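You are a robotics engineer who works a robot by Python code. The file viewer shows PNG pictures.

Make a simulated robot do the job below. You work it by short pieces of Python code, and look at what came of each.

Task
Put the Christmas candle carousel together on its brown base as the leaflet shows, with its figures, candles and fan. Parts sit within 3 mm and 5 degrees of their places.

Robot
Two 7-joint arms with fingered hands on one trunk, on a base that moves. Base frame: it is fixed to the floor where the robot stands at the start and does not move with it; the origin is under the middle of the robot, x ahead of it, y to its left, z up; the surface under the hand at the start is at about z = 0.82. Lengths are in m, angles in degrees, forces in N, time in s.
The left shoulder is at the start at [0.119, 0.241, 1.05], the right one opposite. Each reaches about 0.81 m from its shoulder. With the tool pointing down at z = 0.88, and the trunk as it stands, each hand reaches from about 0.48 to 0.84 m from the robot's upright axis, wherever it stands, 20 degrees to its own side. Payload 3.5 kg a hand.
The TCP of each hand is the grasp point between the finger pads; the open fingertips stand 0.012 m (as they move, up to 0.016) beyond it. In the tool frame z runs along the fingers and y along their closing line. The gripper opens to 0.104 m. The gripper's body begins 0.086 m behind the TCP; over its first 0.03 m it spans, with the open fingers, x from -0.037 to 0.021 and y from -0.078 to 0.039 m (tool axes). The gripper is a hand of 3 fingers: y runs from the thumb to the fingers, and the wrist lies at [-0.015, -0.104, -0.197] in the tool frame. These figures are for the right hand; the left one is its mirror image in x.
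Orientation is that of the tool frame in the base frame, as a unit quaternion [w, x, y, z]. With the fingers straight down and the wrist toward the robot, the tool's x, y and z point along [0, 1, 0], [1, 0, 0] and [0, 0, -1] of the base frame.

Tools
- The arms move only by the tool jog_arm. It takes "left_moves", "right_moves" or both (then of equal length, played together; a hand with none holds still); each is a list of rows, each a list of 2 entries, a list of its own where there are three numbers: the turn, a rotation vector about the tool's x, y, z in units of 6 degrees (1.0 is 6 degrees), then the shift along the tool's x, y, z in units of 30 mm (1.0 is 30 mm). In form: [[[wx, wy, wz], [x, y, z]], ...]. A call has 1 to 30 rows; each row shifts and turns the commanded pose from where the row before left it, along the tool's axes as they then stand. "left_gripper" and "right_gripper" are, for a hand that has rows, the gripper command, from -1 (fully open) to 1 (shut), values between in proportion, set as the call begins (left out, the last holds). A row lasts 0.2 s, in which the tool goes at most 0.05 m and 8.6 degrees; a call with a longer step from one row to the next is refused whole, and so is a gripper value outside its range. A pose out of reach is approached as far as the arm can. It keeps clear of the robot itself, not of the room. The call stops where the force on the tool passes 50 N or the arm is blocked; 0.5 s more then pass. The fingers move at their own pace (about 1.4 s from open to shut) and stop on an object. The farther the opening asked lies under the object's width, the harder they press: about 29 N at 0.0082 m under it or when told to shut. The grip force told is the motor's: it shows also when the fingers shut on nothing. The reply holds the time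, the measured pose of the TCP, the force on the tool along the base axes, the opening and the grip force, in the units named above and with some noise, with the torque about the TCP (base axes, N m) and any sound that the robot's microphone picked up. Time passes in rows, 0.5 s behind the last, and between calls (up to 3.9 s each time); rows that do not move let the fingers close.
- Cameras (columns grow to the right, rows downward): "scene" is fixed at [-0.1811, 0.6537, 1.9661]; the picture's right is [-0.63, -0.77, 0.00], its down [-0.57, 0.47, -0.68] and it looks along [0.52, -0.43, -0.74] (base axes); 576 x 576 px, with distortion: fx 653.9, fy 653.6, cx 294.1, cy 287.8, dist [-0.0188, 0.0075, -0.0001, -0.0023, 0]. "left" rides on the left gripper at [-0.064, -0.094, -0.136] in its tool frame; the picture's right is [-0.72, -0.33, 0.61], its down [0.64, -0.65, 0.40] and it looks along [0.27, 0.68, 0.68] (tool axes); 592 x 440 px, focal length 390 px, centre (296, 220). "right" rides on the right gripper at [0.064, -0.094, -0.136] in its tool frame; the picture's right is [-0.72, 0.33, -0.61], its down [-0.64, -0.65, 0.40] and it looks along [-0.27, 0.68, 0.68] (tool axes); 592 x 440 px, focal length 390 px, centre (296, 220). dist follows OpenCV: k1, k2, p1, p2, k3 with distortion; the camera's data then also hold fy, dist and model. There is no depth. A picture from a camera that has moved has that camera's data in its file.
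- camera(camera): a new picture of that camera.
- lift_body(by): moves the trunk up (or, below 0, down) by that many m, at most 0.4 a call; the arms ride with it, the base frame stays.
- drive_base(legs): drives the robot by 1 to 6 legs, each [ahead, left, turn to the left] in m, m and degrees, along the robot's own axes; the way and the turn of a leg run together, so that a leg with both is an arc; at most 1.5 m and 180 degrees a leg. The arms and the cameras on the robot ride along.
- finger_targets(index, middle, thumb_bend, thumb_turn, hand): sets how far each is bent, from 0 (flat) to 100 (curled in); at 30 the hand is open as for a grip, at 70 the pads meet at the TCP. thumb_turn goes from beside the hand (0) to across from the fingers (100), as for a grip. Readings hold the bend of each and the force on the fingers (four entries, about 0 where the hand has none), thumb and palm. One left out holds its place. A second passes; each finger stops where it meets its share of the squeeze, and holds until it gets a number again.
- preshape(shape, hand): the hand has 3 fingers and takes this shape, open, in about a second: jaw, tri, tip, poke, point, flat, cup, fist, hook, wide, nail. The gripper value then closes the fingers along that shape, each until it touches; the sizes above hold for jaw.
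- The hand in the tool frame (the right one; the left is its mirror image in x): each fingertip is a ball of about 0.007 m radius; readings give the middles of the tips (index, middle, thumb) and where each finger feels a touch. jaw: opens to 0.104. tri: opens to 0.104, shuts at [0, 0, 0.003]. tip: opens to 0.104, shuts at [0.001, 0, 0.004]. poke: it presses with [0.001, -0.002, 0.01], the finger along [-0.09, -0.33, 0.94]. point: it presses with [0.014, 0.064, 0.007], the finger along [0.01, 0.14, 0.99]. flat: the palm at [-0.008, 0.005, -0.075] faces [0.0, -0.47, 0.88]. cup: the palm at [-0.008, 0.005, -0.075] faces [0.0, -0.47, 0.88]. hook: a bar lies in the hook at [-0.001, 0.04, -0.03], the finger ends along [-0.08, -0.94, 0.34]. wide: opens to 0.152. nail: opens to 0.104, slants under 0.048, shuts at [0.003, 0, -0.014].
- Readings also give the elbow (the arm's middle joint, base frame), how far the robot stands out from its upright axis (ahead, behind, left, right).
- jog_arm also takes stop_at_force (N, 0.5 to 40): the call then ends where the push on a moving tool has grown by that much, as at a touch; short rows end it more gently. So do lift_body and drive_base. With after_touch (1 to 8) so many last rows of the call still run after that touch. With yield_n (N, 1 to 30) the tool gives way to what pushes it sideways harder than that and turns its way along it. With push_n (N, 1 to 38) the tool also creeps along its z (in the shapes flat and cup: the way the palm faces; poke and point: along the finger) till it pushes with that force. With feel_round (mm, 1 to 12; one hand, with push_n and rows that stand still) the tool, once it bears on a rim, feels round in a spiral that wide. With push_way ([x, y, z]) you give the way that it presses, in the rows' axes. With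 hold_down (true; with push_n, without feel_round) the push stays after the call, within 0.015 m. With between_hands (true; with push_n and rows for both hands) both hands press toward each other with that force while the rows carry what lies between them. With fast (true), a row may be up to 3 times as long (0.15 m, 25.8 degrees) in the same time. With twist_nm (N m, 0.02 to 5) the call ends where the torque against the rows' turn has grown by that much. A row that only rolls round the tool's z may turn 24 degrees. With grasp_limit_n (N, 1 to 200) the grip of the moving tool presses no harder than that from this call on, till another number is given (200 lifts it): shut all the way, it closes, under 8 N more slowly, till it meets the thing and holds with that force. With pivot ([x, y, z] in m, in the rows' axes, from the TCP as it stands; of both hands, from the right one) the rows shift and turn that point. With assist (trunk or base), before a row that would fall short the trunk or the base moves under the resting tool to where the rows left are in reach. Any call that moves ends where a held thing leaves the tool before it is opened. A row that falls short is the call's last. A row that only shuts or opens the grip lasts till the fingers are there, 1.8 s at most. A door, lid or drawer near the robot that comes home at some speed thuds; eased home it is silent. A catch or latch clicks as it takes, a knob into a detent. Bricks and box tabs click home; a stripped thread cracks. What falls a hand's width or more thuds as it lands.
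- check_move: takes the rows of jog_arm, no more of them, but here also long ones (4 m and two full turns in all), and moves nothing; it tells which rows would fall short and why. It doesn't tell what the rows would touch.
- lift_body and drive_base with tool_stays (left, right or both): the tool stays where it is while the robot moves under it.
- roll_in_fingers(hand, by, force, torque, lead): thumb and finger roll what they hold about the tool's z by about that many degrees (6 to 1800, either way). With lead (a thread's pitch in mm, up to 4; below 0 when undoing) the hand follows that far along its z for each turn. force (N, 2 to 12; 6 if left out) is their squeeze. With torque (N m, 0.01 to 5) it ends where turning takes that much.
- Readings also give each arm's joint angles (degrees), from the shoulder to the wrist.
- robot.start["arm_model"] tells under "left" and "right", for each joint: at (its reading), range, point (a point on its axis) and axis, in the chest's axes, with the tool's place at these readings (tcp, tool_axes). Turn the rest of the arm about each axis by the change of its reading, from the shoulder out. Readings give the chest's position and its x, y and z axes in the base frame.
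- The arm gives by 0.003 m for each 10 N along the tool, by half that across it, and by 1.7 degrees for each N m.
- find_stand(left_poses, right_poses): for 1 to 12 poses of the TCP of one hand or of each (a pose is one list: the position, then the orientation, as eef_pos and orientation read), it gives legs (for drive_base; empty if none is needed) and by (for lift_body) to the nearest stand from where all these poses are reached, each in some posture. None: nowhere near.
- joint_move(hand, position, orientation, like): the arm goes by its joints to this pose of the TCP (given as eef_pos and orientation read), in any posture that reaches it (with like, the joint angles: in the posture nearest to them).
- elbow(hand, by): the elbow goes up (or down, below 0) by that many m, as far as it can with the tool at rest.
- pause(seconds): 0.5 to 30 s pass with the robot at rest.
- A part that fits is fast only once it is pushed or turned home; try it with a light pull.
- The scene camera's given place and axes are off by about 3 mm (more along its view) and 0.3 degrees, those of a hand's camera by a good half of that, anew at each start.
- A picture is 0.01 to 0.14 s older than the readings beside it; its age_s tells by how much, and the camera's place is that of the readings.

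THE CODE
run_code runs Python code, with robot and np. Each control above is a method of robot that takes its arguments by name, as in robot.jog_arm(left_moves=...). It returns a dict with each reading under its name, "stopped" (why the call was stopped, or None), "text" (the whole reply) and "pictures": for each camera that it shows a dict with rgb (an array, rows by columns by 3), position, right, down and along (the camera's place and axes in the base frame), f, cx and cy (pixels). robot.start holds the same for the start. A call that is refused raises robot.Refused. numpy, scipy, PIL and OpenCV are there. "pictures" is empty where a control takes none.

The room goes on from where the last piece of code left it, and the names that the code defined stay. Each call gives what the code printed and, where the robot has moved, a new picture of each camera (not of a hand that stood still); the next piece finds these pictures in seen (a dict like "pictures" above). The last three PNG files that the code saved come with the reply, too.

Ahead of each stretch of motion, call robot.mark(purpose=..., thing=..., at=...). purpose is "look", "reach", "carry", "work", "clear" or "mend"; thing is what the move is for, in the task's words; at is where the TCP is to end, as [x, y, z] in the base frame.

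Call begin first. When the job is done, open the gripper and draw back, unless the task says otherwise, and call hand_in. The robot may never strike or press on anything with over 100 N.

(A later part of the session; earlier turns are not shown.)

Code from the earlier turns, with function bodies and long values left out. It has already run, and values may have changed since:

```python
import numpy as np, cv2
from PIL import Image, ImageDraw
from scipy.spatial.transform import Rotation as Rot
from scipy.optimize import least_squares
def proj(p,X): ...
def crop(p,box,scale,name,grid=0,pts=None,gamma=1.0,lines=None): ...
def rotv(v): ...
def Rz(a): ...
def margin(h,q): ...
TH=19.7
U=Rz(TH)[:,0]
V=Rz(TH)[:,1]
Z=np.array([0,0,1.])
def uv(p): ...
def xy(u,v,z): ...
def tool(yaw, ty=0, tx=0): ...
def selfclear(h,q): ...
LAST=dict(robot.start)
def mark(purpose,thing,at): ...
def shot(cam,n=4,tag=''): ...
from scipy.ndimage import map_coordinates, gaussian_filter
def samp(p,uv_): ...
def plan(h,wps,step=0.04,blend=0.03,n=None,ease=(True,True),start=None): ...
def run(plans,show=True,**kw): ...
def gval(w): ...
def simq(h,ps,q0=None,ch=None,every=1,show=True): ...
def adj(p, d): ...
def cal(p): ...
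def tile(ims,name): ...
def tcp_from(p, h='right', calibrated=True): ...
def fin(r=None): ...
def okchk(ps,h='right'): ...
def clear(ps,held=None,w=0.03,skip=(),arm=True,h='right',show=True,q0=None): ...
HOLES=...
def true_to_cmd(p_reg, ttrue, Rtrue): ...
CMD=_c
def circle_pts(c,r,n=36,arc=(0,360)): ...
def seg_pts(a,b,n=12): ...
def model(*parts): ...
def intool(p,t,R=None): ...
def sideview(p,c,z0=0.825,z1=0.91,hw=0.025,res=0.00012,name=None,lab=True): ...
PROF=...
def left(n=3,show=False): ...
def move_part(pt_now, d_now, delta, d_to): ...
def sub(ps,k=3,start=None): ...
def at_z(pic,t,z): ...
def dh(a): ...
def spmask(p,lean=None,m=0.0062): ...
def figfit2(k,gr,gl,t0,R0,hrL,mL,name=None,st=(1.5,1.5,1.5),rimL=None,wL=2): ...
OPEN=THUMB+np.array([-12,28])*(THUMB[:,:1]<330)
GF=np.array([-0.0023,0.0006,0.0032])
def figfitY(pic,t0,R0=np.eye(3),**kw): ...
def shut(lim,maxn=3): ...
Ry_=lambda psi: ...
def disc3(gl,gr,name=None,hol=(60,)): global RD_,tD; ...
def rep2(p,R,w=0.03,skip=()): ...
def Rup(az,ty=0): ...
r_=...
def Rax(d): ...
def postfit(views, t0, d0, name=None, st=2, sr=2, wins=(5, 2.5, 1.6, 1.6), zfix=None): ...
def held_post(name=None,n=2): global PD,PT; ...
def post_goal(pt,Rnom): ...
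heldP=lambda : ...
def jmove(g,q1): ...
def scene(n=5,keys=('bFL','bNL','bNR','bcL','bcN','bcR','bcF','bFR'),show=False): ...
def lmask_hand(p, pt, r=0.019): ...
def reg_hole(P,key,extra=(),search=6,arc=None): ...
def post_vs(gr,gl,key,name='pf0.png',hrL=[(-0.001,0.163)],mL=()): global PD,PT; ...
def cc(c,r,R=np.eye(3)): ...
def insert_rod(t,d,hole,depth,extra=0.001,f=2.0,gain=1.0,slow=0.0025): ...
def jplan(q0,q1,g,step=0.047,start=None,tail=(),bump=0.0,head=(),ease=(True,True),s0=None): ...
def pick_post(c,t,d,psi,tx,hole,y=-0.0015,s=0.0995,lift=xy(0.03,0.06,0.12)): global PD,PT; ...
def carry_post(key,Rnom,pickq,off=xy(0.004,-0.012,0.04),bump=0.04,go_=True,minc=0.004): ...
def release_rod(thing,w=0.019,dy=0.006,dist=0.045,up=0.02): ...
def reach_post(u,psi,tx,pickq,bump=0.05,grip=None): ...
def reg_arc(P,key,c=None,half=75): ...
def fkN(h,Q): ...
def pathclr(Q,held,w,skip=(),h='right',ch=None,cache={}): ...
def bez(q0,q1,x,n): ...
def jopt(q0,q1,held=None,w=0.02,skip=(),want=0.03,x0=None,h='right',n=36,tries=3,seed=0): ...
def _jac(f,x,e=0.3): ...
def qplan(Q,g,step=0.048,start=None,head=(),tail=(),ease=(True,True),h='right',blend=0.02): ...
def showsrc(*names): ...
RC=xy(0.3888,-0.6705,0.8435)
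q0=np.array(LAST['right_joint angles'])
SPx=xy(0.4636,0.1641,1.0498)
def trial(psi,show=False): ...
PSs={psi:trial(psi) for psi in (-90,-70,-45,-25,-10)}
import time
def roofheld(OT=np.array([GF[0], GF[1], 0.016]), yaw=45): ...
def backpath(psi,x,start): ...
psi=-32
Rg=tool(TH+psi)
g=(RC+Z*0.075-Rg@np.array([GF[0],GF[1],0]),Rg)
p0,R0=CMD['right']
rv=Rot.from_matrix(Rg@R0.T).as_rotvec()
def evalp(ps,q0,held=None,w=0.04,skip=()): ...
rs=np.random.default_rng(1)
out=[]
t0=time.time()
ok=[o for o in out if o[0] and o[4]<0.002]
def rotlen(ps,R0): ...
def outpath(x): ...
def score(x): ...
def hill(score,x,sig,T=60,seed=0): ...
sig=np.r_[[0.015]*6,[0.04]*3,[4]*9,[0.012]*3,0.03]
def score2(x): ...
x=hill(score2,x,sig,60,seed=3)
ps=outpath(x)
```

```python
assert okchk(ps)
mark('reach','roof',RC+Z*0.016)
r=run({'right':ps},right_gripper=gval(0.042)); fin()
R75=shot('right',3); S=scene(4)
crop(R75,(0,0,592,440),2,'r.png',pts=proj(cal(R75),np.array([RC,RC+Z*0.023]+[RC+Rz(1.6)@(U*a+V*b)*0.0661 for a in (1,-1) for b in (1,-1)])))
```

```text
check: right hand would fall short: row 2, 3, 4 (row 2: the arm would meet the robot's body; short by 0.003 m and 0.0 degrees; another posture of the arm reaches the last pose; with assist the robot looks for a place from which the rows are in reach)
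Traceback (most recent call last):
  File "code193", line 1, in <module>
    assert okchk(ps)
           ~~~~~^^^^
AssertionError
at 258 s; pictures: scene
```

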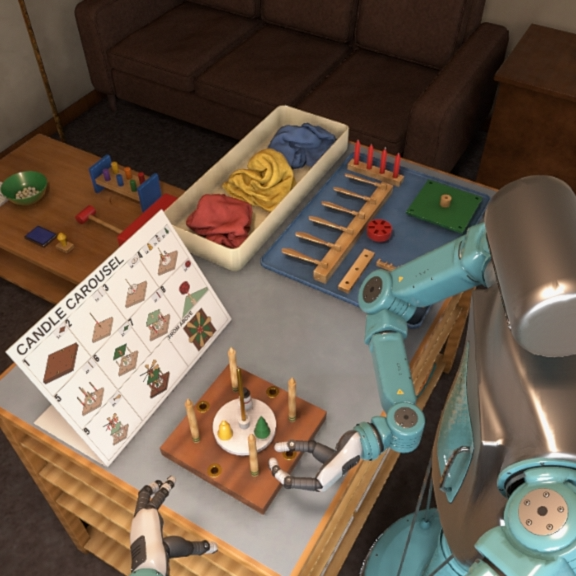

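```python
def score3(x):
    ps=outpath(x); qs,m,d_,ds,err=evalp(ps,q0); sc=np.array([selfclear('right',q) for q in qs[:8]])
    need=np.minimum(0.049+0.002*np.arange(8),0.056)
    return (min(m,10)*1.0+min(d_,0.028)*900-np.clip(need-sc,0,None).sum()*800-0.25*max(qs[:,1].max()-60,0)-0.5*len(ps)-1.5*max(len(ps)-30,0)-0.05*rotlen(ps,R0)-err*3000-50*(qs[-1][1]>90)),(m,d_,ds,err,len(ps),qs[:,1].max(),rotlen(ps,R0))
x=hill(score3,x,sig,60,seed=5)
ps=outpath(x); print(x.round(2),len(ps),okchk(ps[:30])); simq('right',ps,every=2); clear(sub(ps),None,0.04)
```

```text
7.31 [ 10.606   0.024   0.048   0.     30.     58.925 174.205]
check: right hand would fall short: row 3 (row 3: the arm would meet the robot's body; short by 0.025 m and 4.0 degrees; another posture of the arm reaches the last pose; with assist the robot looks for a place from which the rows are in reach)
[  0.49   1.09   0.7    1.06   0.5    1.05   0.34   0.66   0.96  10.45 -11.24 -12.13 -10.44  14.98 -16.97  11.24   1.52   3.22   0.36   0.25   1.05   0.06] 30 False
0 [0.351 0.23  0.964] [ 49.  16. -99. 116. -50. -75.  -3.] err 0.000 self 0.050 elbow [ 0.33 -0.16  0.99]
2 [0.368 0.236 1.042] [ 52.  11. -90. 121. -43. -83.  -9.] err 0.000 self 0.053 elbow [ 0.34 -0.13  1.  ]
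4 [0.407 0.175 1.065] [ 49.  16. -86. 126. -52. -89.  -2.] err 0.000 self 0.058 elbow [ 0.34 -0.16  1.  ]
6 [0.446 0.108 1.077] [ 46.  22. -81. 129. -59. -94.   7.] err 0.000 self 0.071 elbow [ 0.34 -0.19  1.  ]
8 [0.487 0.039 1.088] [  45.   28.  -73.  131.  -59. -100.   15.] err 0.000 self 0.091 elbow [ 0.34 -0.22  1.  ]
10 [ 0.538 -0.031  1.084] [  43.   35.  -59.  132.  -46. -104.   21.] err 0.000 self 0.117 elbow [ 0.34 -0.26  1.02]
12 [ 0.59  -0.1    1.076] [  43.   41.  -43.  128.  -26. -104.   24.] err 0.000 self 0.128 elbow [ 0.35 -0.29  1.03]
14 [ 0.642 -0.169  1.068] [  45.   44.  -30.  116.   -9. -102.   25.] err 0.000 self 0.136 elbow [ 0.36 -0.3   1.05]
16 [ 0.686 -0.242  1.06 ] [ 50.  45. -21.  98.   3. -99.  21.] err 0.000 self 0.140 elbow [ 0.37 -0.31  1.08]
18 [ 0.649 -0.325  1.056] [ 36.  56.  -1. 104.  18. -99.  25.] err 0.000 self 0.154 elbow [ 0.33 -0.37  1.08]
20 [ 0.593 -0.4    1.054] [ 10.  57.  33. 109.  31. -96.  24.] err 0.000 self 0.158 elbow [ 0.26 -0.41  1.07]
22 [ 0.537 -0.475  1.052] [  1.  51.  59. 106.  39. -99.  13.] err 0.000 self 0.149 elbow [ 0.23 -0.41  1.04]
24 [ 0.483 -0.546  1.026] [ -3.  46.  75.  98.  41. -99.   1.] err 0.000 self 0.143 elbow [ 0.2  -0.41  1.03]
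26 [ 0.436 -0.608  0.973] [ -9.  42.  82.  91.  38. -92.  -9.] err 0.000 self 0.134 elbow [ 0.17 -0.41  1.02]
28 [ 0.397 -0.658  0.928] [-12.  40.  87.  82.  37. -84. -18.] err 0.000 self 0.130 elbow [ 0.15 -0.41  1.01]
29 [ 0.39  -0.668  0.918] [-13.  40.  88.  80.  37. -82. -20.] err 0.000 self 0.130 elbow [ 0.15 -0.41  1.01]
clear: hand-pNL 24@4, hand-spindle 25@18, hand-roof 40@89, hand-pNR 43@29, hand-table 44@0, hand-tree 62@0
at 258 s; pictures: scene
```

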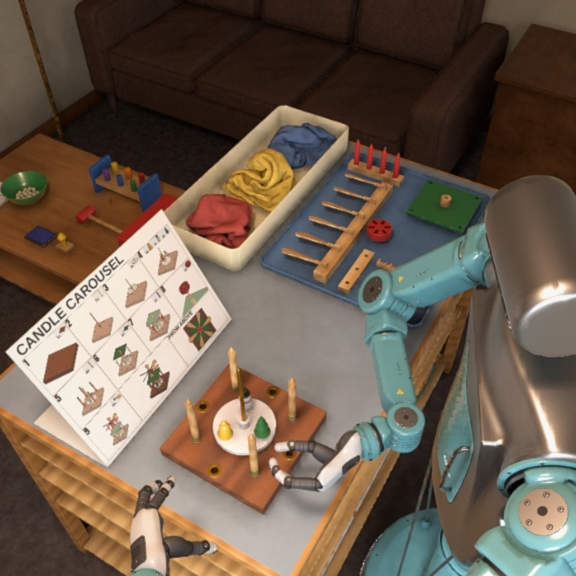

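```python
hd=PSs[-45][:5]; print(okchk(hd),[uv(p).round(3).tolist() for p,_ in hd])
def outpath(x):
    P=[xy(x[0],0.03,x[1]),xy(x[2],-0.25,x[3]),xy(x[4],-0.52,x[5])]
    fr=[x[6],x[7],x[8]]; pert=[x[9:12],x[12:15],x[15:18]]
    W=[(p,rotv(np.radians(np.array(e)))@rotv(f*rv)@R0) for p,f,e in zip(P,fr,pert)]
    return hd[:4]+plan('right',[hd[4]]+W+[g],step=0.0485,blend=0.09,start=hd[3],ease=(False,True))
def score4(x):
    ps=outpath(x); qs,m,d_,ds,err=evalp(ps,q0)
    return (min(m,10)*1.0+min(d_,0.027)*900+min(ds,0.047)*400-0.25*max(qs[:,1].max()-60,0)-0.5*len(ps)-1.5*max(len(ps)-30,0)-0.05*rotlen(ps,R0)-err*3000-50*(qs[-1][1]>90)),(m,d_,ds,err,len(ps),qs[:,1].max(),rotlen(ps,R0))
x=hill(score4,x[:18],sig[:18],50,seed=6)
ps=outpath(x); print(x.round(2),len(ps),okchk(ps[:30])); simq('right',ps,every=2); clear(sub(ps),None,0.04)
```

```text
True [[0.351, 0.225, 0.964], [0.358, 0.221, 0.999], [0.376, 0.206, 1.036], [0.4, 0.181, 1.062], [0.429, 0.149, 1.077]]
30.56 [ 11.685   0.029   0.047   0.     28.     59.804 162.43 ]
[  0.52   1.11   0.68   1.06   0.47   1.04   0.31   0.68   0.93  10.53  -7.08 -19.82  -1.49   3.47 -16.27   3.01   2.45   4.47] 28 True
0 [0.351 0.225 0.964] [  48.   17. -100.  115.  -54.  -74.   -1.] err 0.000 self 0.049 elbow [ 0.33 -0.16  0.99]
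2 [0.376 0.206 1.036] [ 49.  17. -94. 120. -59. -80.   2.] err 0.000 self 0.053 elbow [ 0.34 -0.16  1.  ]
4 [0.428 0.149 1.076] [ 49.  21. -86. 126. -60. -87.   6.] err 0.000 self 0.072 elbow [ 0.34 -0.18  1.  ]
6 [0.478 0.088 1.092] [ 48.  24. -77. 127. -58. -95.  10.] err 0.000 self 0.095 elbow [ 0.35 -0.2   1.01]
8 [0.526 0.024 1.102] [  48.   28.  -66.  127.  -53. -101.   14.] err 0.000 self 0.105 elbow [ 0.35 -0.22  1.01]
10 [ 0.572 -0.054  1.094] [  45.   35.  -51.  128.  -40. -103.   22.] err 0.000 self 0.118 elbow [ 0.35 -0.26  1.02]
12 [ 0.618 -0.134  1.082] [  42.   42.  -35.  124.  -23. -102.   29.] err 0.000 self 0.131 elbow [ 0.35 -0.3   1.04]
14 [ 0.661 -0.216  1.07 ] [ 41.  47. -21. 113.  -7. -98.  33.] err 0.000 self 0.140 elbow [ 0.34 -0.32  1.05]
16 [ 0.641 -0.304  1.06 ] [ 28.  56.  -1. 114.  10. -96.  35.] err 0.000 self 0.154 elbow [ 0.31 -0.38  1.07]
18 [ 0.582 -0.379  1.053] [ -1.  57.  34. 120.  25. -93.  32.] err 0.000 self 0.158 elbow [ 0.24 -0.42  1.07]
20 [ 0.523 -0.454  1.045] [-10.  48.  59. 118.  36. -94.  16.] err 0.000 self 0.145 elbow [ 0.19 -0.42  1.04]
22 [ 0.468 -0.53   1.026] [-14.  44.  75. 109.  43. -95.   3.] err 0.000 self 0.138 elbow [ 0.16 -0.42  1.03]
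24 [ 0.427 -0.6    0.974] [-17.  40.  82.  97.  43. -88.  -7.] err 0.000 self 0.130 elbow [ 0.14 -0.41  1.02]
26 [ 0.396 -0.657  0.928] [-18.  39.  85.  83.  42. -81. -14.] err 0.000 self 0.130 elbow [ 0.13 -0.42  1.02]
27 [ 0.39  -0.668  0.919] [-19.  40.  86.  80.  42. -79. -16.] err 0.000 self 0.131 elbow [ 0.13 -0.42  1.02]
clear: hand-pNR 28@25, hand-spindle 28@15, hand-pNL 30@6, hand-roof 40@83, hand-table 42@0, hand-tree 61@0
at 258 s; pictures: scene
```

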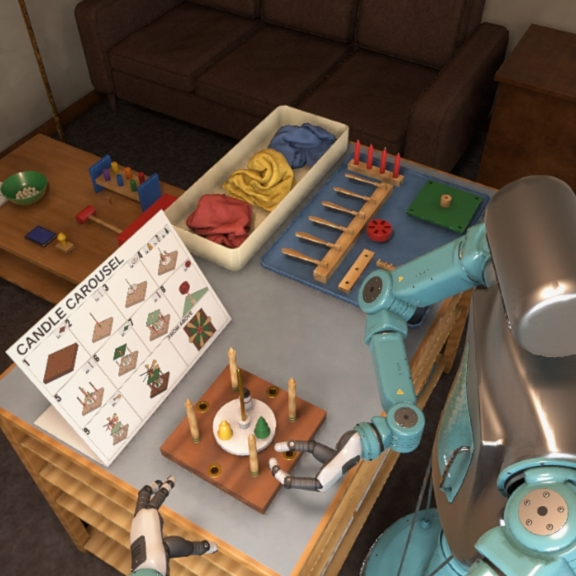

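```python
mark('reach','roof',RC+Z*0.016)
r=run({'right':ps},right_gripper=gval(0.042)); fin()
R75=shot('right',3); S=scene(4)
crop(R75,(0,0,592,440),2,'r.png',pts=proj(cal(R75),np.array([RC,RC+Z*0.023]+[RC+Rz(1.6)@(U*a+V*b)*0.0661 for a in (1,-1) for b in (1,-1)])))
```

```text
t=264.1 stopped=None
  right uv [ 0.389  -0.6678  0.9181] F [-0.1, 0.3, -0.5] M [0.01, -0.01, -0.01] w 0.0405 gf 0.1 q [-9.6, 39.4, 89.1, 80.3, 34.2, -84.0, -22.2]
  >> right joints allow a turn about the tool's z of: [130.0, -60.0]
   right n 28 meas-cmd mm [-0.8  0.6  0.5] deg [-0.03  0.03  0.21]
  tips [[0.006, 0.0274, 0.0035], [-0.0111, 0.028, 0.0046], [0.0, -0.0288, 0.0026]] ff [0.0, 0.1, 0.0, 0.0, 0.0, 0.0] bend [54.0, 54.0, 54.0, 100.0] touch None
at 264 s; pictures: scene, right, r.png
```

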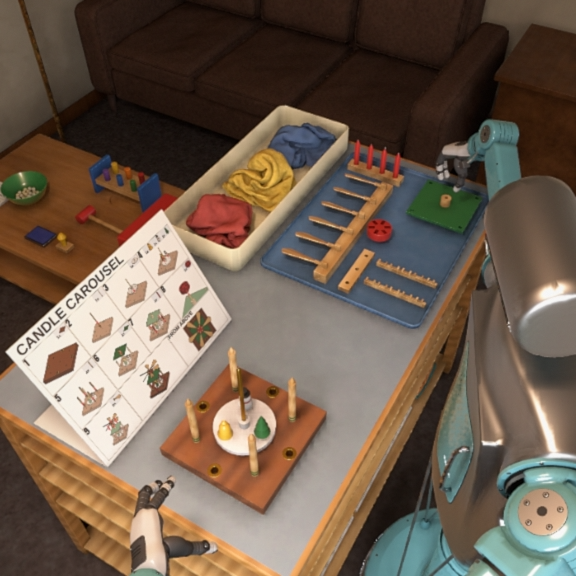

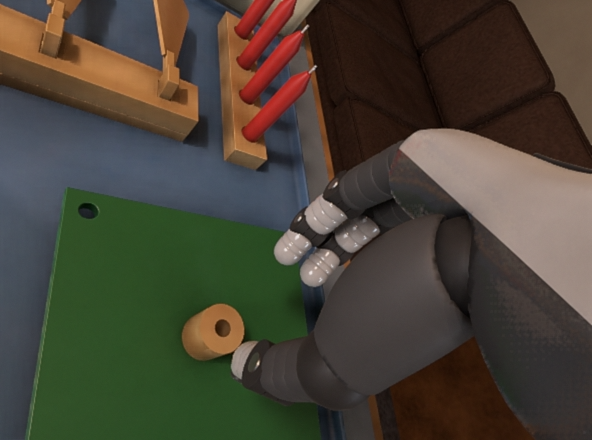

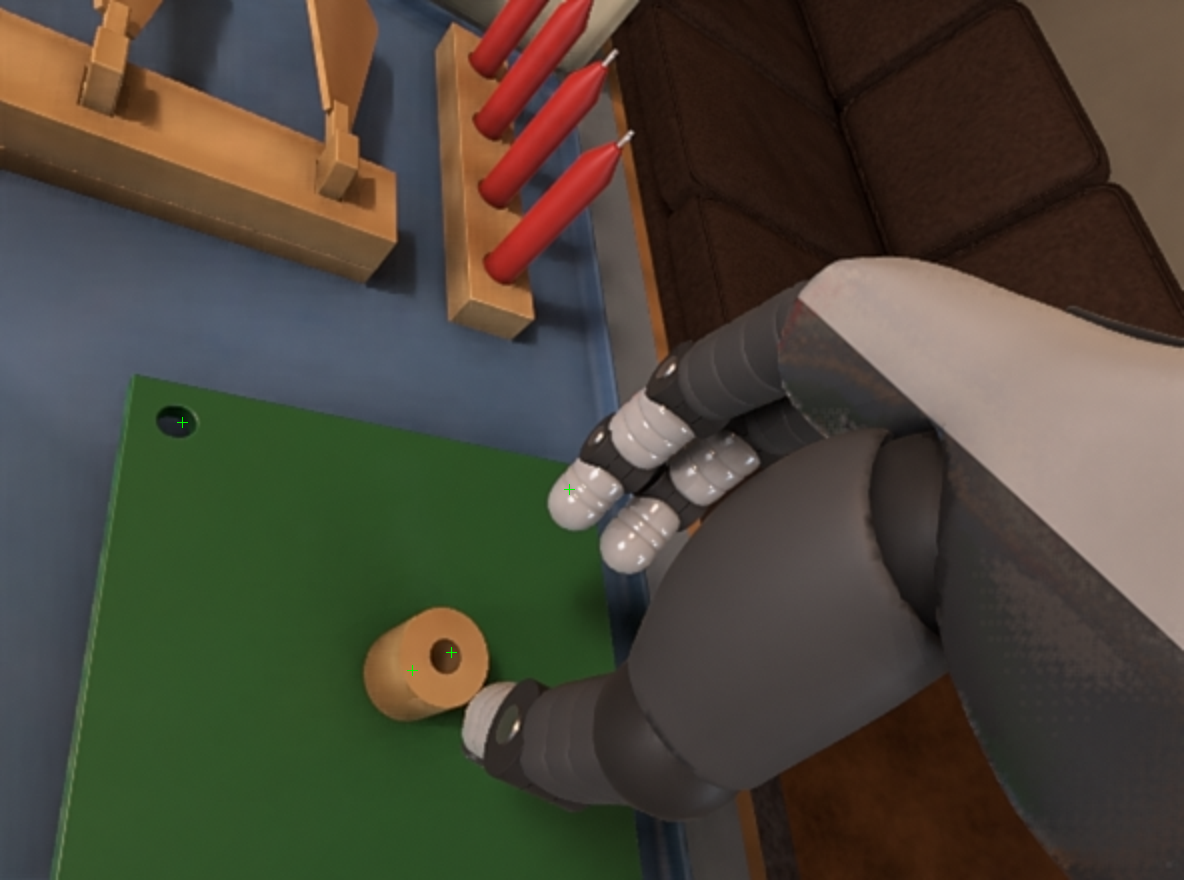

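```python
code15='''
def pfit(views,x0,sg,wins=(6,3,2,1.6),name=None,gmin=6,scale=750,show=True):
    # views: (pic, fn(x,pic)->world points, tangents, masks[, camera index]); x has gaussian prior sg about x0
    x0=np.array(x0,float); sg=np.array(sg,float); x=x0.copy()
    for win in wins:
        data=[]
        for p,fn,ms in views:
            pp,P,T=fn(x,p); c=proj(pp,P); tg=proj(pp,P+1e-4*T)-c; nn=np.c_[tg[:,1],-tg[:,0]]; nn/=np.linalg.norm(nn,axis=1,keepdims=True)+1e-12
            w_=win*(0.5 if p.get('cam')=='scene' and win>2.5 else 1)
            H_,W_=p['rgb'].shape[:2]; ok=(c[:,0]>w_)&(c[:,0]<W_-1-w_)&(c[:,1]>w_)&(c[:,1]<H_-1-w_)&((P-pp['position'])@pp['along']>0.02)
            for poly in ms: ok&=np.array([cv2.pointPolygonTest(np.float32(poly),(float(a),float(b)),False)<0 for a,b in c])
            s=np.linspace(-w_,w_,int(w_*8)+1); col=samp(p,c[:,None]+nn[:,None]*s[None,:,None]); ds=s[1]-s[0]
            g=np.linalg.norm(np.gradient(gaussian_filter(col,(0,1.5,0)),axis=1),axis=2)/ds; k=g.argmax(1)
            w=np.clip(g-0.6*g.max(1,keepdims=True),0,None)*(np.abs(s[None]-s[k][:,None])<1.6); e=(w*s).sum(1)/(w.sum(1)+1e-9)
            ok&=(g.max(1)>gmin)&(k>0)&(k<len(s)-1); data.append((p,fn,ok,c[ok]+nn[ok]*e[ok,None],nn[ok]))
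        def res(x):
            o=[]
            for p,fn,ok,E,nn in data:
                if ok.any(): pp,P,T=fn(x,p); o.append(((proj(pp,P[ok])-E)*nn).sum(1)/0.35)
            return np.concatenate(o)
        f=least_squares(lambda z:np.r_[np.sign(r_:=res(x0+z*sg))*np.sqrt(max(1,win/2)**2*np.log1p((r_/max(1,win/2))**2)),z],(x-x0)/sg); x=x0+f.x*sg
    if name:
        ims=[]
        for p,fn,ok,E,nn in data:
            pp,P,T=fn(x,p); c=proj(pp,P); H_,W_=p['rgb'].shape[:2]; ins=(c[:,0]>0)&(c[:,0]<W_)&(c[:,1]>0)&(c[:,1]<H_)
            if not ins.any(): continue
            lo=np.maximum(c[ins].min(0)-12,0).astype(int); hi=np.minimum(c[ins].max(0)+12,(W_,H_)).astype(int)
            sc=min(10,scale/max(hi-lo)); im=crop(p,(lo[0],lo[1],hi[0],hi[1]),sc,None,gamma=0.85); dr_=ImageDraw.Draw(im)
            for (u_,v_),o_ in zip(c,ok): a,b=(u_+.5-lo[0])*sc,(v_+.5-lo[1])*sc; dr_.ellipse([a-1,b-1,a+1,b+1],fill=(0,255,0) if o_ else (255,0,255))
            ims.append(im)
        tile(ims,name)
    sd=np.sqrt(np.diag(np.linalg.inv(f.jac.T@f.jac)))*sg; med=np.median(np.abs(res(x)))*0.35
    if show: print('  pfit med %.2f n'%med,[int(d[2].sum()) for d in data])
    return x,sd
def poseR(yaw,a=0,b=0): return rotv(np.radians(U*a+V*b))@Rz(TH+yaw)
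def place(t,R,*parts):
    P,T=model(*parts); return P@R.T+t,T@R.T
def cyl_sil(c,r,h0,h1,n=6):
    # silhouette lines of an upright cylinder seen from c (object frame)
    d=np.hypot(c[0],c[1]); a=np.arctan2(c[1],c[0]); b=np.arccos(min(r/d,1))
    return [seg_pts((r*np.cos(a+s*b),r*np.sin(a+s*b),h0),(r*np.cos(a+s*b),r*np.sin(a+s*b),h1),n) for s in (1,-1)]
def roof_parts(c,sh,sides=None,boss=True,holes=True):
    a,rh,rb,hb,rc,th=np.array(sh)/1000; out=[]; az=np.degrees(np.arctan2(c[1],c[0]))
    K=[(a,a),(-a,a),(-a,-a),(a,-a)]; N=[(0,1),(-1,0),(0,-1),(1,0)]
    for i in range(4):
        p,q=K[i],K[(i+1)%4]; front=sides[i] if sides is not None else (N[i][0]*c[0]+N[i][1]*c[1]>a)
        if front is None: continue
        z=-th if front else 0
        out.append(seg_pts((*p,z),(*q,z),30))
    if holes: out+=[circle_pts((i*0.0661,j*0.0661,0),rh,14) for i in (1,-1) for j in (1,-1)]
    if boss: out+=[circle_pts((0,0,hb),rb,16,(az+100,az+260)),circle_pts((0,0,hb),rc,14),circle_pts((0,0,0),rb,14,(az-75,az+75))]+cyl_sil(c,rb,0.002,hb-0.002)
    return out
'''
open('lib15.py','w').write(code15); exec(code15)
S75=scene(8); c75=cal(R75)
def fS(x,p):
    t=xy(*x[:3]/1000); R=poseR(*x[3:6]); return (p,)+place(t,R,*roof_parts(R.T@(p['position']-t),x[6:12],sides=[True,True,False,False]))
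def fR(x,p):
    pp=adj(p,x[12:18]); t=xy(*x[:3]/1000); R=poseR(*x[3:6]); return (pp,)+place(t,R,*roof_parts(R.T@(pp['position']-t),x[6:12],sides=[True,False,False,False]))
HM75=np.array([(270,262),(285,225),(330,180),(420,125),(592,170),(592,440),(365,440),(365,408),(245,402),(228,365),(240,335),(300,330),(300,290),(296,268)])
x0=np.r_[388,-671,843.5,1.6,0,0, 76,5,11,22,4,10, np.zeros(6)]; sg=np.r_[3,3,4,2,.3,.3, 3,1,2,4,1,4, 1.2,1.2,1.2,.12,.12,.12]
x,sd=pfit([(S75,fS,[]),(c75,fR,[HM75])],x0,sg,wins=(8,5,3,2,1.6),name='pf0.png',gmin=4)
print(x.round(2)); print(sd.round(2))
```

```text
pfit med 0.14 n [232, 120]
[ 387.45 -669.78  844.35    1.27   -0.07   -0.29   77.56    4.42   13.2    21.34    4.66    6.48    0.88    0.1    -0.4    -0.06   -0.1    -0.12]
[0.24 0.87 0.72 0.09 0.11 0.1  0.1  0.09 0.05 0.18 0.06 0.39 0.45 0.48 1.01 0.09 0.1  0.08]
at 264 s; pictures: pf0.png
```

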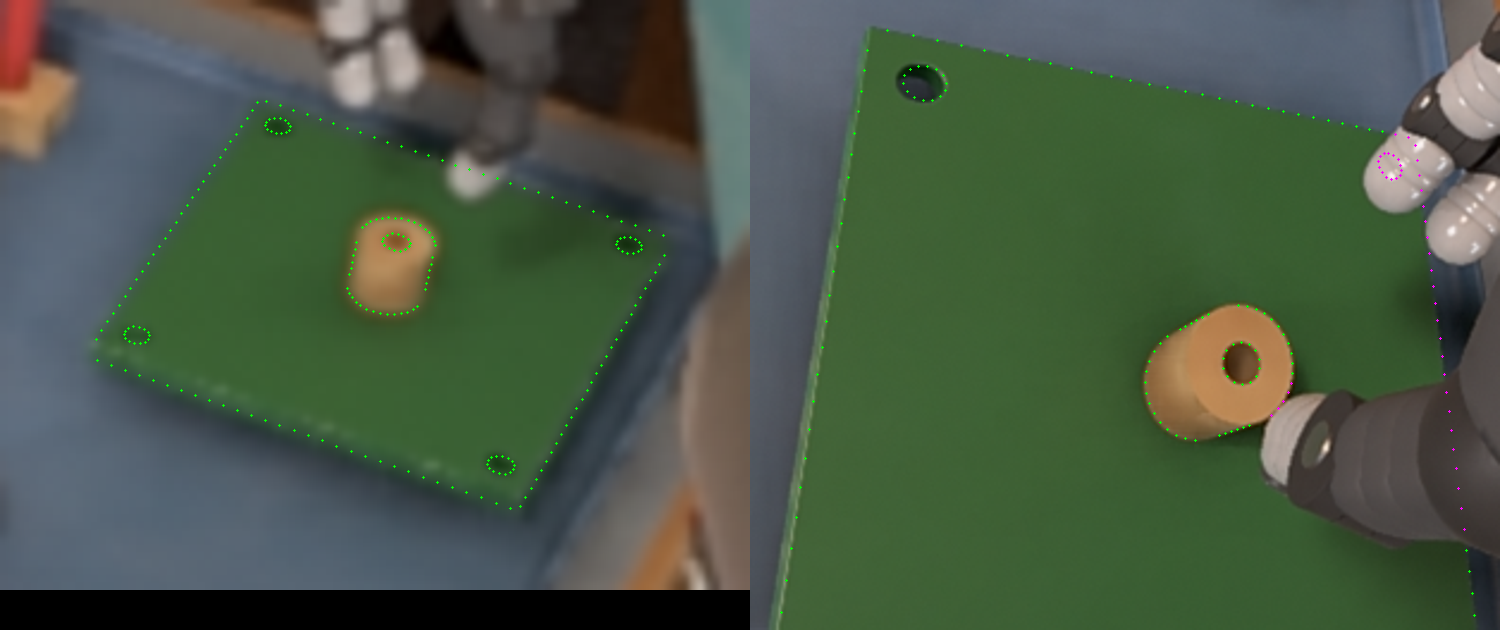

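```python
XR=x.copy(); RSH=np.array([77.6,5.0,13.2,21.3,4.66,8.0]); cR75=adj(c75,XR[12:18])
gl=left(5); S=scene(8)
print(PROF.keys(), PROF['post'], PROF.get('spindle'))
TIPS={}
for k in ('bFL','bFR','bNL','bNR'):
    h=HOLES[k][0]; t,d,info=postfit([(gl,[(0.03,0.163)],[]),(S,[(0.06,0.163)],[])],h-Z*0.0215,Z,st=0.7,sr=1,wins=(2,1.6),name='pf_%s.png'%k if k=='bNR' else None)
    tip=t+d*0.162; TIPS[k]=tip; print(k,'tip-hole',(uv(tip-h)*1000).round(2),'foot',(uv(t+d*0.0215-h)*1000).round(2),info['med'])
tile([sideview(gl,SPx,1.02,1.06,hw=0.015,res=0.00008),sideview(S,SPx,1.02,1.06,hw=0.015,res=0.00008)],'sv.png')
```

```text
dict_keys(['tree', 'snow', 'bell', 'post']) [(0, 0), (3.9, 0), (4.7, 0.9), (4.7, 21.5), (7, 21.5), (7, 146.5), (4.5, 146.5), (4.5, 154), (1.3, 162), (0, 162)] None
bFL tip-hole [ -1.09   1.46 141.48] foot [ 4.32 -5.12  1.24] 0.3
bFR tip-hole [  0.74  -0.7  140.55] foot [-0.16 -0.68  0.05] 0.36
bNL tip-hole [  0.61  -1.11 139.89] foot [-0.44  0.17 -0.6 ] 0.19
bNR tip-hole [ -0.26   0.45 140.49] foot [ 0.12 -1.04  0.  ] 0.24
at 264 s; pictures: pf_bNR.png, sv.png
```

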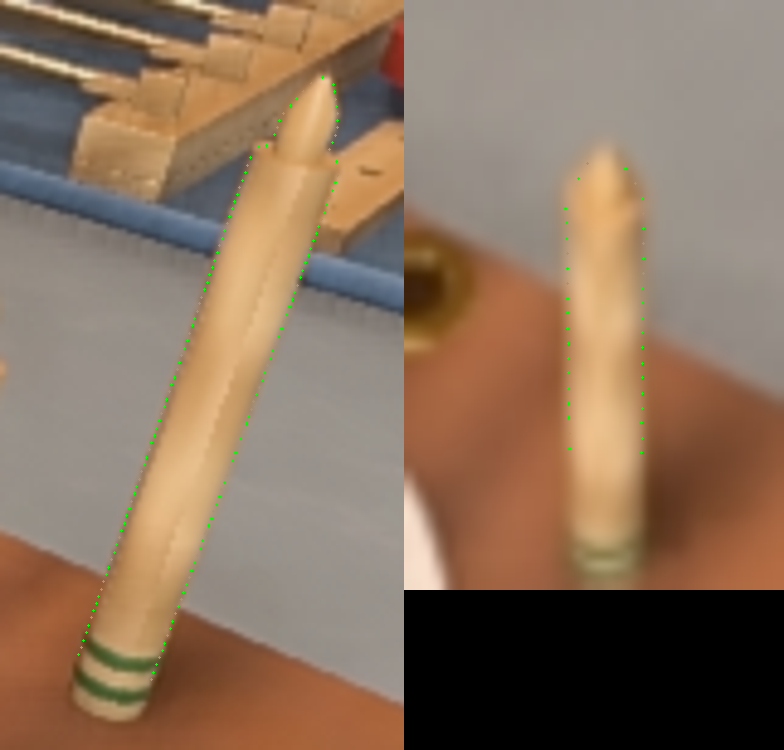

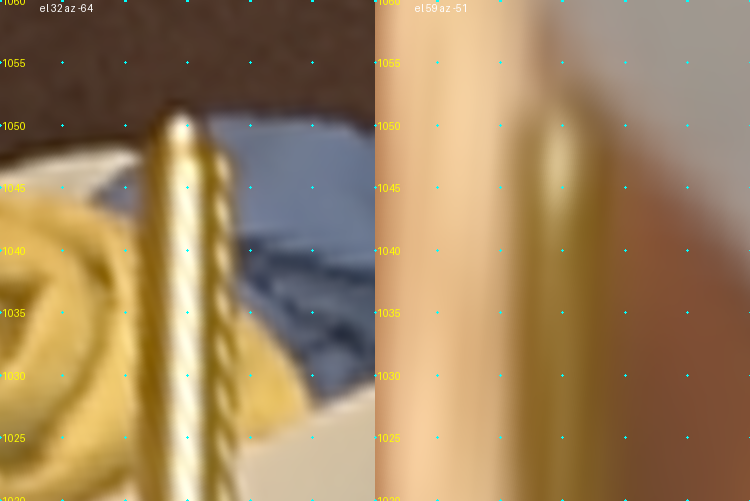

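```python
RCt=xy(*XR[:3]/1000); Rg=tool(TH+psi)
gg=true_to_cmd(cR75,RCt+Z*0.0148-Rg@np.array([GF[0],GF[1],0]),Rg)
print(uv(gg[0]),uv(CMD['right'][0]))
ps=plan('right',[(gg[0]+Z*0.03,gg[1]),gg],n=6,blend=0.015)
r=run({'right':ps},stop_at_force=3); fin()
R76=shot('right',2); c76=cal(R76)
RT=RCt; 
def fR2(x,p):
    pp=adj(p,x[:6]); R=poseR(*XR[3:6]); return (pp,)+place(RT,R,*roof_parts(R.T@(pp['position']-RT),RSH,sides=[False,False,False,False]))
x,sd=pfit([(c76,fR2,[OPEN])],np.zeros(6),[1.2,1.2,1.2,.1,.1,.1],wins=(8,5,3,2,1.6),name='pf0.png',gmin=4)
print(x.round(2)); cR76=adj(c76,x); print('boss foot in tool',intool(cR76,RT)*1000)
```

```text
[ 0.3896 -0.6674  0.8586] [ 0.3893 -0.6681  0.9186]
t=266.9 stopped=None
  right uv [ 0.3889 -0.6684  0.8587] F [-0.1, -0.2, 0.0] M [0.02, -0.01, -0.03] w 0.0405 gf 0.1 q [-7.9, 35.4, 86.4, 75.0, 33.4, -75.0, -25.3]
  >> right joints allow a turn about the tool's z of: [120.0, -50.0]
   right n 6 meas-cmd mm [-0.5 -0.3  0.8] deg [-0.13  0.13 -0.15]
  tips [[0.006, 0.0274, 0.0035], [-0.0111, 0.028, 0.0046], [0.0, -0.0288, 0.0026]] ff [0.0, 0.0, 0.0, 0.1, 0.1, 0.0] bend [54.0, 54.0, 54.0, 100.0] touch None
  pfit med 0.22 n [136]
[0.92 0.94 2.   0.19 0.09 0.12]
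boss foot in tool [-1.7252 -0.8577 13.9664]
at 267 s; pictures: scene, right, pf0.png
```

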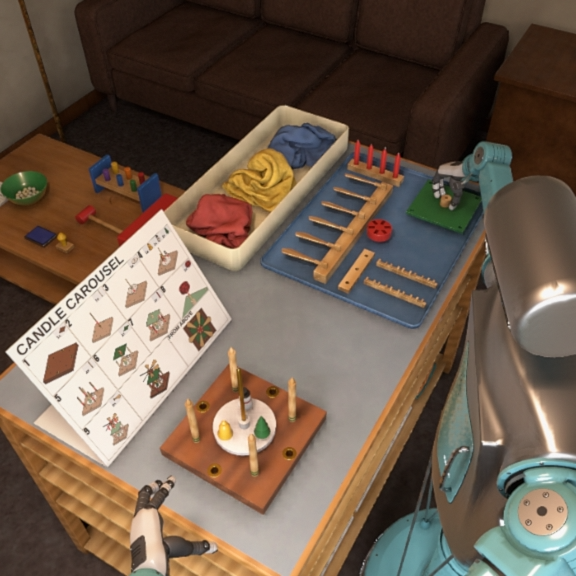

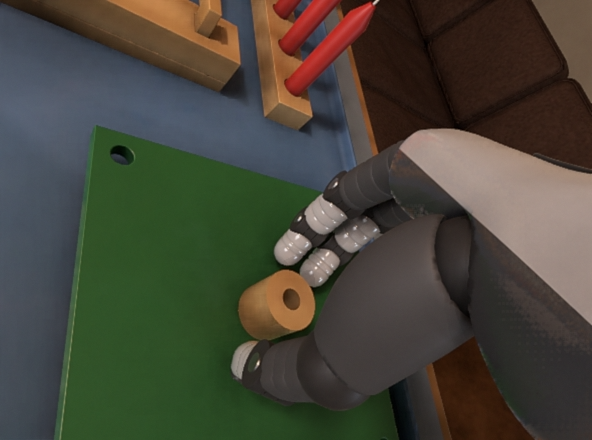

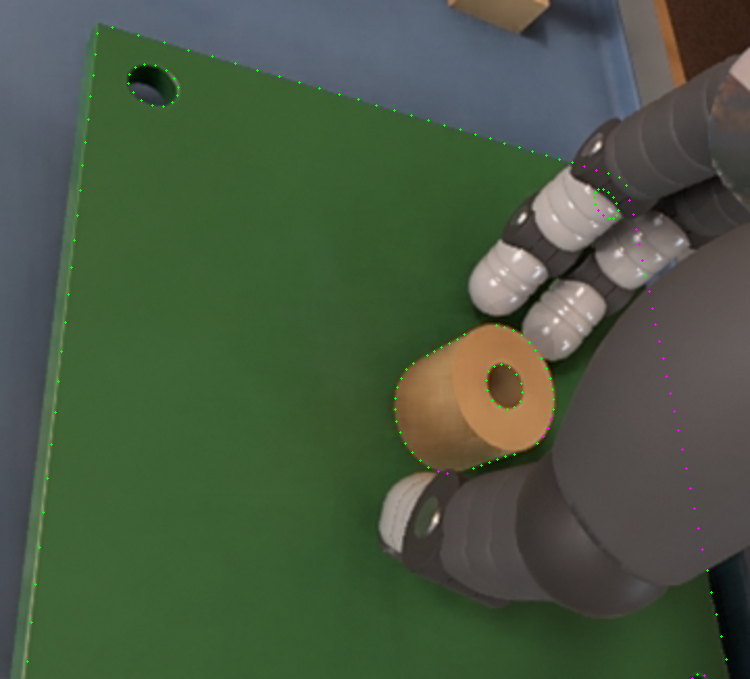

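```python
RHOLD=roofheld(np.array([GF[0],GF[1],0.0145]),yaw=-33.3)
# check the held model's yaw: roof edges along table axes when the hand heads psi
Rg=CMD['right'][1]; a,b,_=RHOLD[0]; print(uv(Rg@(b-a)).round(3))
Rp=tool(TH+psi+90-1.27); HOV=(xy(0.4636,0.1641,1.097)-Rp@np.array([GF[0],GF[1],0]),Rp)
st0=(CMD['right'][0]+Z*0.045,CMD['right'][1]); qst=simq('right',[st0],show=False)[-1]
def backp(x,st=None,hov=None):
    st=st or st0; hov=hov or HOV
    return plan('right',[(xy(x[7],-0.60,x[8]),tool(TH+psi+x[9])),(xy(x[0],-0.36,x[1]),tool(TH+psi+x[2])),(xy(x[3],x[4],x[5]),tool(TH+psi+x[6])),(xy(x[10],0.03,x[11]),tool(TH+psi+x[12])),hov],step=0.044,blend=0.1,start=st)
def score5(x):
    ps=backp(x); qs,m,d_,ds,err=evalp(ps,qst,RHOLD,0.026,skip=('roof','roofp'))
    L=np.linalg.norm(np.diff([p for p,_ in ps],axis=0),axis=1).sum()
    return (min(m,14)*1.0+min(d_,0.02)*900+min(ds,0.06)*300-0.25*max(qs[:,1].max()-60,0)-25*L-0.05*rotlen(ps,st0[1])-err*3000-50*(qs[-1][1]>90)),(m,d_,ds,err,len(ps),qs[:,1].max(),L)
xb=hill(score5,np.array([0.52,0.99,30,0.52,-0.15,1.06,60,0.42,0.94,5,0.47,1.105,82.]),np.array([.015,.015,4,.015,.015,.015,4,.01,.01,3,.01,.004,3]),40)
ps=backp(xb); print(xb.round(3)); qs=simq('right',ps,q0=qst,every=3); clear(sub(ps),RHOLD,0.026,skip=('roof','roofp'),q0=qst); print(okchk([st0]+ps))
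```

```text
[-0.003  0.15  -0.   ]
-0.21 [ 0.     0.008  0.087  0.    23.    38.975  0.844]
[ 0.432  0.98  27.11   0.438 -0.162  1.032 73.02   0.393  0.922  7.485  0.457  1.095 88.182]
0 [ 0.39  -0.651  0.908] [ -9.  36.  88.  84.  35. -84. -22.] err 0.000 self 0.124 elbow [ 0.15 -0.39  1.  ]
3 [ 0.403 -0.536  0.937] [ -8.  27.  81. 110.  38. -97. -17.] err 0.000 self 0.104 elbow [ 0.14 -0.36  0.97]
6 [ 0.423 -0.413  0.967] [  -4.   24.   70.  130.   39. -107.   -7.] err 0.000 self 0.095 elbow [ 0.15 -0.33  0.95]
9 [ 0.434 -0.298  0.996] [   1.   27.   55.  141.   47. -115.   -1.] err 0.000 self 0.101 elbow [ 0.18 -0.33  0.96]
12 [ 0.437 -0.204  1.021] [   8.   35.   39.  143.   59. -115.    5.] err 0.000 self 0.118 elbow [ 0.23 -0.35  0.98]
15 [ 0.445 -0.086  1.057] [  33.   39.    6.  139.   62. -114.   16.] err 0.000 self 0.126 elbow [ 0.32 -0.31  1.02]
18 [0.456 0.037 1.091] [  56.   27.  -19.  126.   55. -114.   21.] err 0.000 self 0.112 elbow [ 0.39 -0.21  1.06]
21 [0.461 0.151 1.097] [  66.   13.  -33.  110.   45. -109.   23.] err 0.000 self 0.090 elbow [ 0.4  -0.13  1.08]
22 [0.461 0.165 1.097] [  67.   11.  -35.  108.   44. -108.   23.] err 0.000 self 0.087 elbow [ 0.4  -0.12  1.09]
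clear: held-tray 6@0, held-spindle 7@60, held-table 19@0, hand-tray 28@0, hand-spindle 32@64, held-hub 40@8
True
at 267 s; pictures: scene
```

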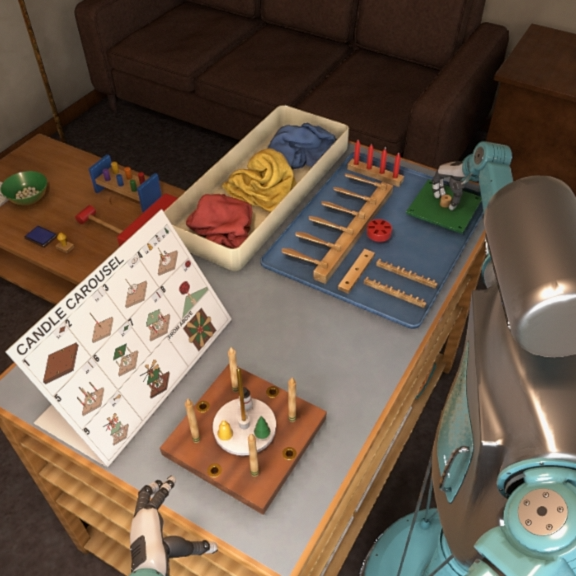

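```python
def score5(x):
    ps=backp(x); qs,m,d_,ds,err=evalp(ps,qst,RHOLD,0.026,skip=('roof','roofp'))
    L=np.linalg.norm(np.diff([p for p,_ in ps],axis=0),axis=1).sum(); mg=np.array([margin('right',q).min() for q in qs])
    return (min(m,12)*1.0-np.clip(14-mg,0,None).mean()+min(d_,0.02)*900+min(ds,0.06)*300-0.25*max(qs[:,1].max()-62,0)-20*L-0.05*rotlen(ps,st0[1])-err*3000-50*(qs[-1][1]>90)),(m,d_,ds,err,len(ps),qs[:,1].max(),L)
xb=hill(score5,np.array([0.6,0.97,30,0.62,-0.15,1.02,70,0.45,0.93,5,0.54,1.097,86.]),np.array([.015,.015,5,.015,.015,.015,5,.01,.01,3,.012,.004,3]),50)
ps=backp(xb); print(xb.round(3)); qs=simq('right',ps,q0=qst,every=3); clear(sub(ps),RHOLD,0.026,skip=('roof','roofp'),q0=qst); print(okchk([st0]+ps))
```

```text
14.07 [13.318  0.008  0.1    0.    24.    60.342  0.932]
[ 0.581  1.061 63.956  0.506 -0.137  1.111 87.586  0.437  0.981 19.771  0.533  1.114 87.602]
0 [ 0.396 -0.658  0.915] [ -9.  39.  88.  81.  35. -84. -23.] err 0.000 self 0.128 elbow [ 0.16 -0.4   1.01]
3 [ 0.448 -0.58   0.984] [ -7.  44.  81.  90.  46. -97. -26.] err 0.000 self 0.139 elbow [ 0.18 -0.41  1.02]
6 [ 0.512 -0.475  1.022] [   0.   50.   65.   96.   56. -102.  -23.] err 0.000 self 0.148 elbow [ 0.22 -0.41  1.04]
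9 [ 0.567 -0.365  1.058] [ 13.  58.  41.  96.  68. -99. -20.] err 0.000 self 0.159 elbow [ 0.27 -0.41  1.08]
12 [ 0.542 -0.243  1.087] [  23.   60.   25.  110.   77. -101.  -10.] err 0.000 self 0.160 elbow [ 0.29 -0.4   1.09]
15 [ 0.513 -0.12   1.109] [ 45.  58.  -2. 118.  80. -99.   4.] err 0.000 self 0.158 elbow [ 0.34 -0.37  1.11]
18 [0.525 0.008 1.113] [  65.   40.  -25.  112.   66. -101.   14.] err 0.000 self 0.136 elbow [ 0.4  -0.27  1.11]
21 [0.481 0.127 1.102] [  71.   23.  -39.  110.   54. -102.   25.] err 0.000 self 0.110 elbow [ 0.42 -0.17  1.11]
23 [0.461 0.165 1.097] [  72.   18.  -43.  108.   51. -101.   29.] err 0.000 self 0.100 elbow [ 0.41 -0.14  1.11]
clear: held-tray 8@0, held-spindle 8@71, held-candles 19@7, held-table 21@0, hand-tray 30@0, hand-spindle 35@69
True
at 267 s; pictures: scene
```

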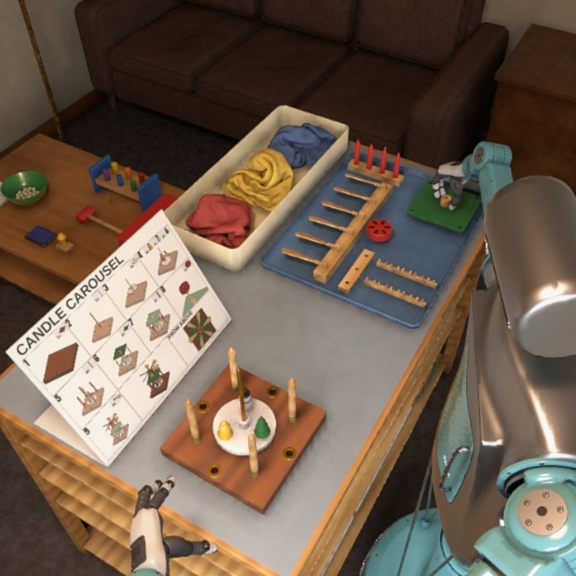

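```python
xb[7]=0.418; xb[0]=0.57
r=shut(12)
mark('carry','roof',xy(0.4636,0.1641,0.998))
p,R=CMD['right']
r=run({'right':[(p+Z*z,R) for z in (0.003,0.009,0.02,0.035,0.045)]}); fin()
R77=shot('right',1); S77=shot('scene',2)
crop(S77,(390,140,510,260),6,'s.png')
print(LAST['right_ft_force'])
```

```text
t=268.5 stopped=None
  right uv [ 0.3889 -0.6684  0.8585] F [0.5, 0.7, -1.2] M [0.01, -0.03, 0.04] w 0.0197 gf 12.0 q [-7.9, 35.4, 86.4, 75.0, 33.4, -75.0, -25.3]
  >> right joints allow a turn about the tool's z of: [120.0, -50.0]
   right n 2 meas-cmd mm [-0.3 -0.2  0.4] deg [-0.09  0.1  -0.12]
  tips [[0.0062, 0.0174, 0.0043], [-0.0116, 0.0155, 0.0038], [0.0006, -0.0159, 0.0038]] ff [6.8, 4.1, 0.0, 0.0, 9.9, 0.1] bend [62.0, 64.0, 63.0, 100.0] touch [[0.004, 0.0131, 0.0045], [-0.0079, 0.0111, 0.0036], [0.0, -0.0115, 0.003]]
t=269.9 stopped=None
  right uv [ 0.3897 -0.6667  0.9039] F [-0.2, -0.7, -0.8] M [-0.01, 0.03, -0.01] w 0.0192 gf 11.8 q [-9.5, 38.2, 88.1, 79.6, 33.8, -81.7, -22.1]
  >> right joints allow a turn about the tool's z of: [130.0, -50.0]
   right n 5 meas-cmd mm [-0.3  0.2  0.9] deg [-0.13  0.18 -0.09]
  tips [[0.006, 0.017, 0.0035], [-0.0116, 0.0155, 0.0038], [0.0006, -0.0159, 0.0038]] ff [6.5, 3.9, 0.0, 0.0, 9.8, 0.1] bend [62.0, 64.0, 63.0, 100.0] touch [[0.0044, 0.0128, 0.0038], [-0.0078, 0.0119, 0.0038], [-0.0007, -0.0107, 0.0027]]
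[-0.2, -0.7, -0.8]
at 270 s; pictures: scene, right, s.png
```

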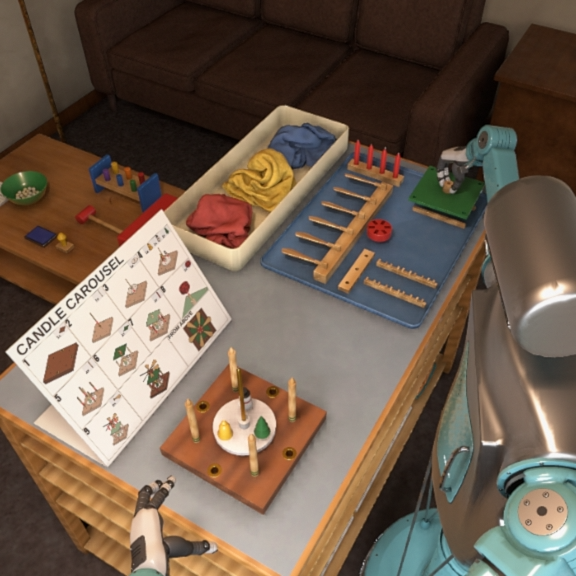

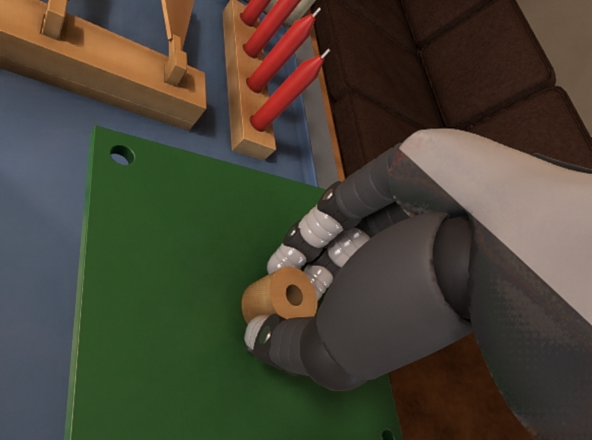

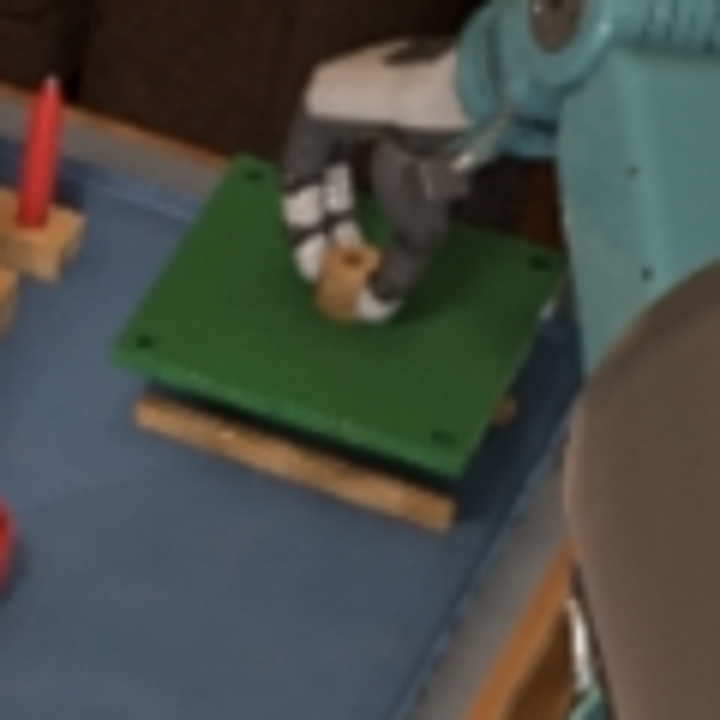

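```python
HM77=np.array([(264,262),(280,235),(330,178),(420,125),(592,170),(592,440),(530,440),(470,335),(400,375),(345,394),(250,362),(241,335),(246,314),(270,312),(285,318),(312,314),(320,300),(303,268),(290,265),(272,276)])
def roof_inhand(P,OT,OR,name=None,wins=(6,3,2,1.6),sg=(1,1,1,1.5,1.5,1.5)):
    c=cal(P); tt,Rt=tcp_from(c)
    def f(x,p):
        t=tt+Rt@(OT+x[:3]/1000); R=Rt@rotv(np.radians(x[3:]))@OR; return (p,)+place(t,R,*roof_parts(R.T@(p['position']-t),RSH,sides=[False]*4))
    x,sd=pfit([(c,f,[HM77])],np.zeros(6),sg,wins=wins,name=name,gmin=4)
    OT=OT+x[:3]/1000; OR=rotv(np.radians(x[3:]))@OR
    print('  roof in tool',(OT*1000).round(2),'axis deg',np.degrees(OR[:2,2]).round(2),'change',x.round(2),'sd',sd.round(2)); return OT,OR
tt,Rt=tcp_from(cR76); OT0=Rt.T@(RT-tt); OR0=Rt.T@poseR(*XR[3:6])
OT1,OR1=roof_inhand(R77,OT0,OR0,'pf0.png',sg=(2,2,2,2,2,2))
print(LAST['time'] if 'time' in LAST else list(LAST))
```

```text
pfit med 0.16 n [111]
  roof in tool [-2.08  1.49 13.78] axis deg [-0.14  0.42] change [-0.36  2.34 -0.18  0.46  0.05 -1.46] sd [0.03 0.06 0.08 0.08 0.05 0.04]
['stopped', 'text', 'clock', 'left_eef_pos', 'left_orientation', 'left_ft_force', 'left_moment', 'left_gripper_width', 'left_finger_force', 'left_shape', 'left_bend', 'left_finger forces', 'left_fingertips', 'left_joint angles', 'left_elbow', 'right_eef_pos', 'right_orientation', 'right_ft_force', 'right_moment', 'right_gripper_width', 'right_finger_force', 'right_shape', 'right_bend', 'right_finger forces', 'right_fingertips', 'right_joint angles', 'right_elbow', 'trunk travel left (down, up)', 'robot x, y, heading', 'stands out', 'chest position', 'chest axes', 'pictures', 'arm_model', 'cut short', "left joints allow a turn about the tool's z of", "right joints allow a turn about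 the tool's z of", 'right_touch', 'stopped in row 4 (right hand)', 'stopped in row 3 (right hand)', 'left_mean force', 'right_mean force', 'stopped in row 1 (right hand)', 'stopped in row 6 (right hand)', 'stopped in row 17 (right hand)', 'stopped in row 8 (right hand)']
at 270 s; pictures: pf0.png
```

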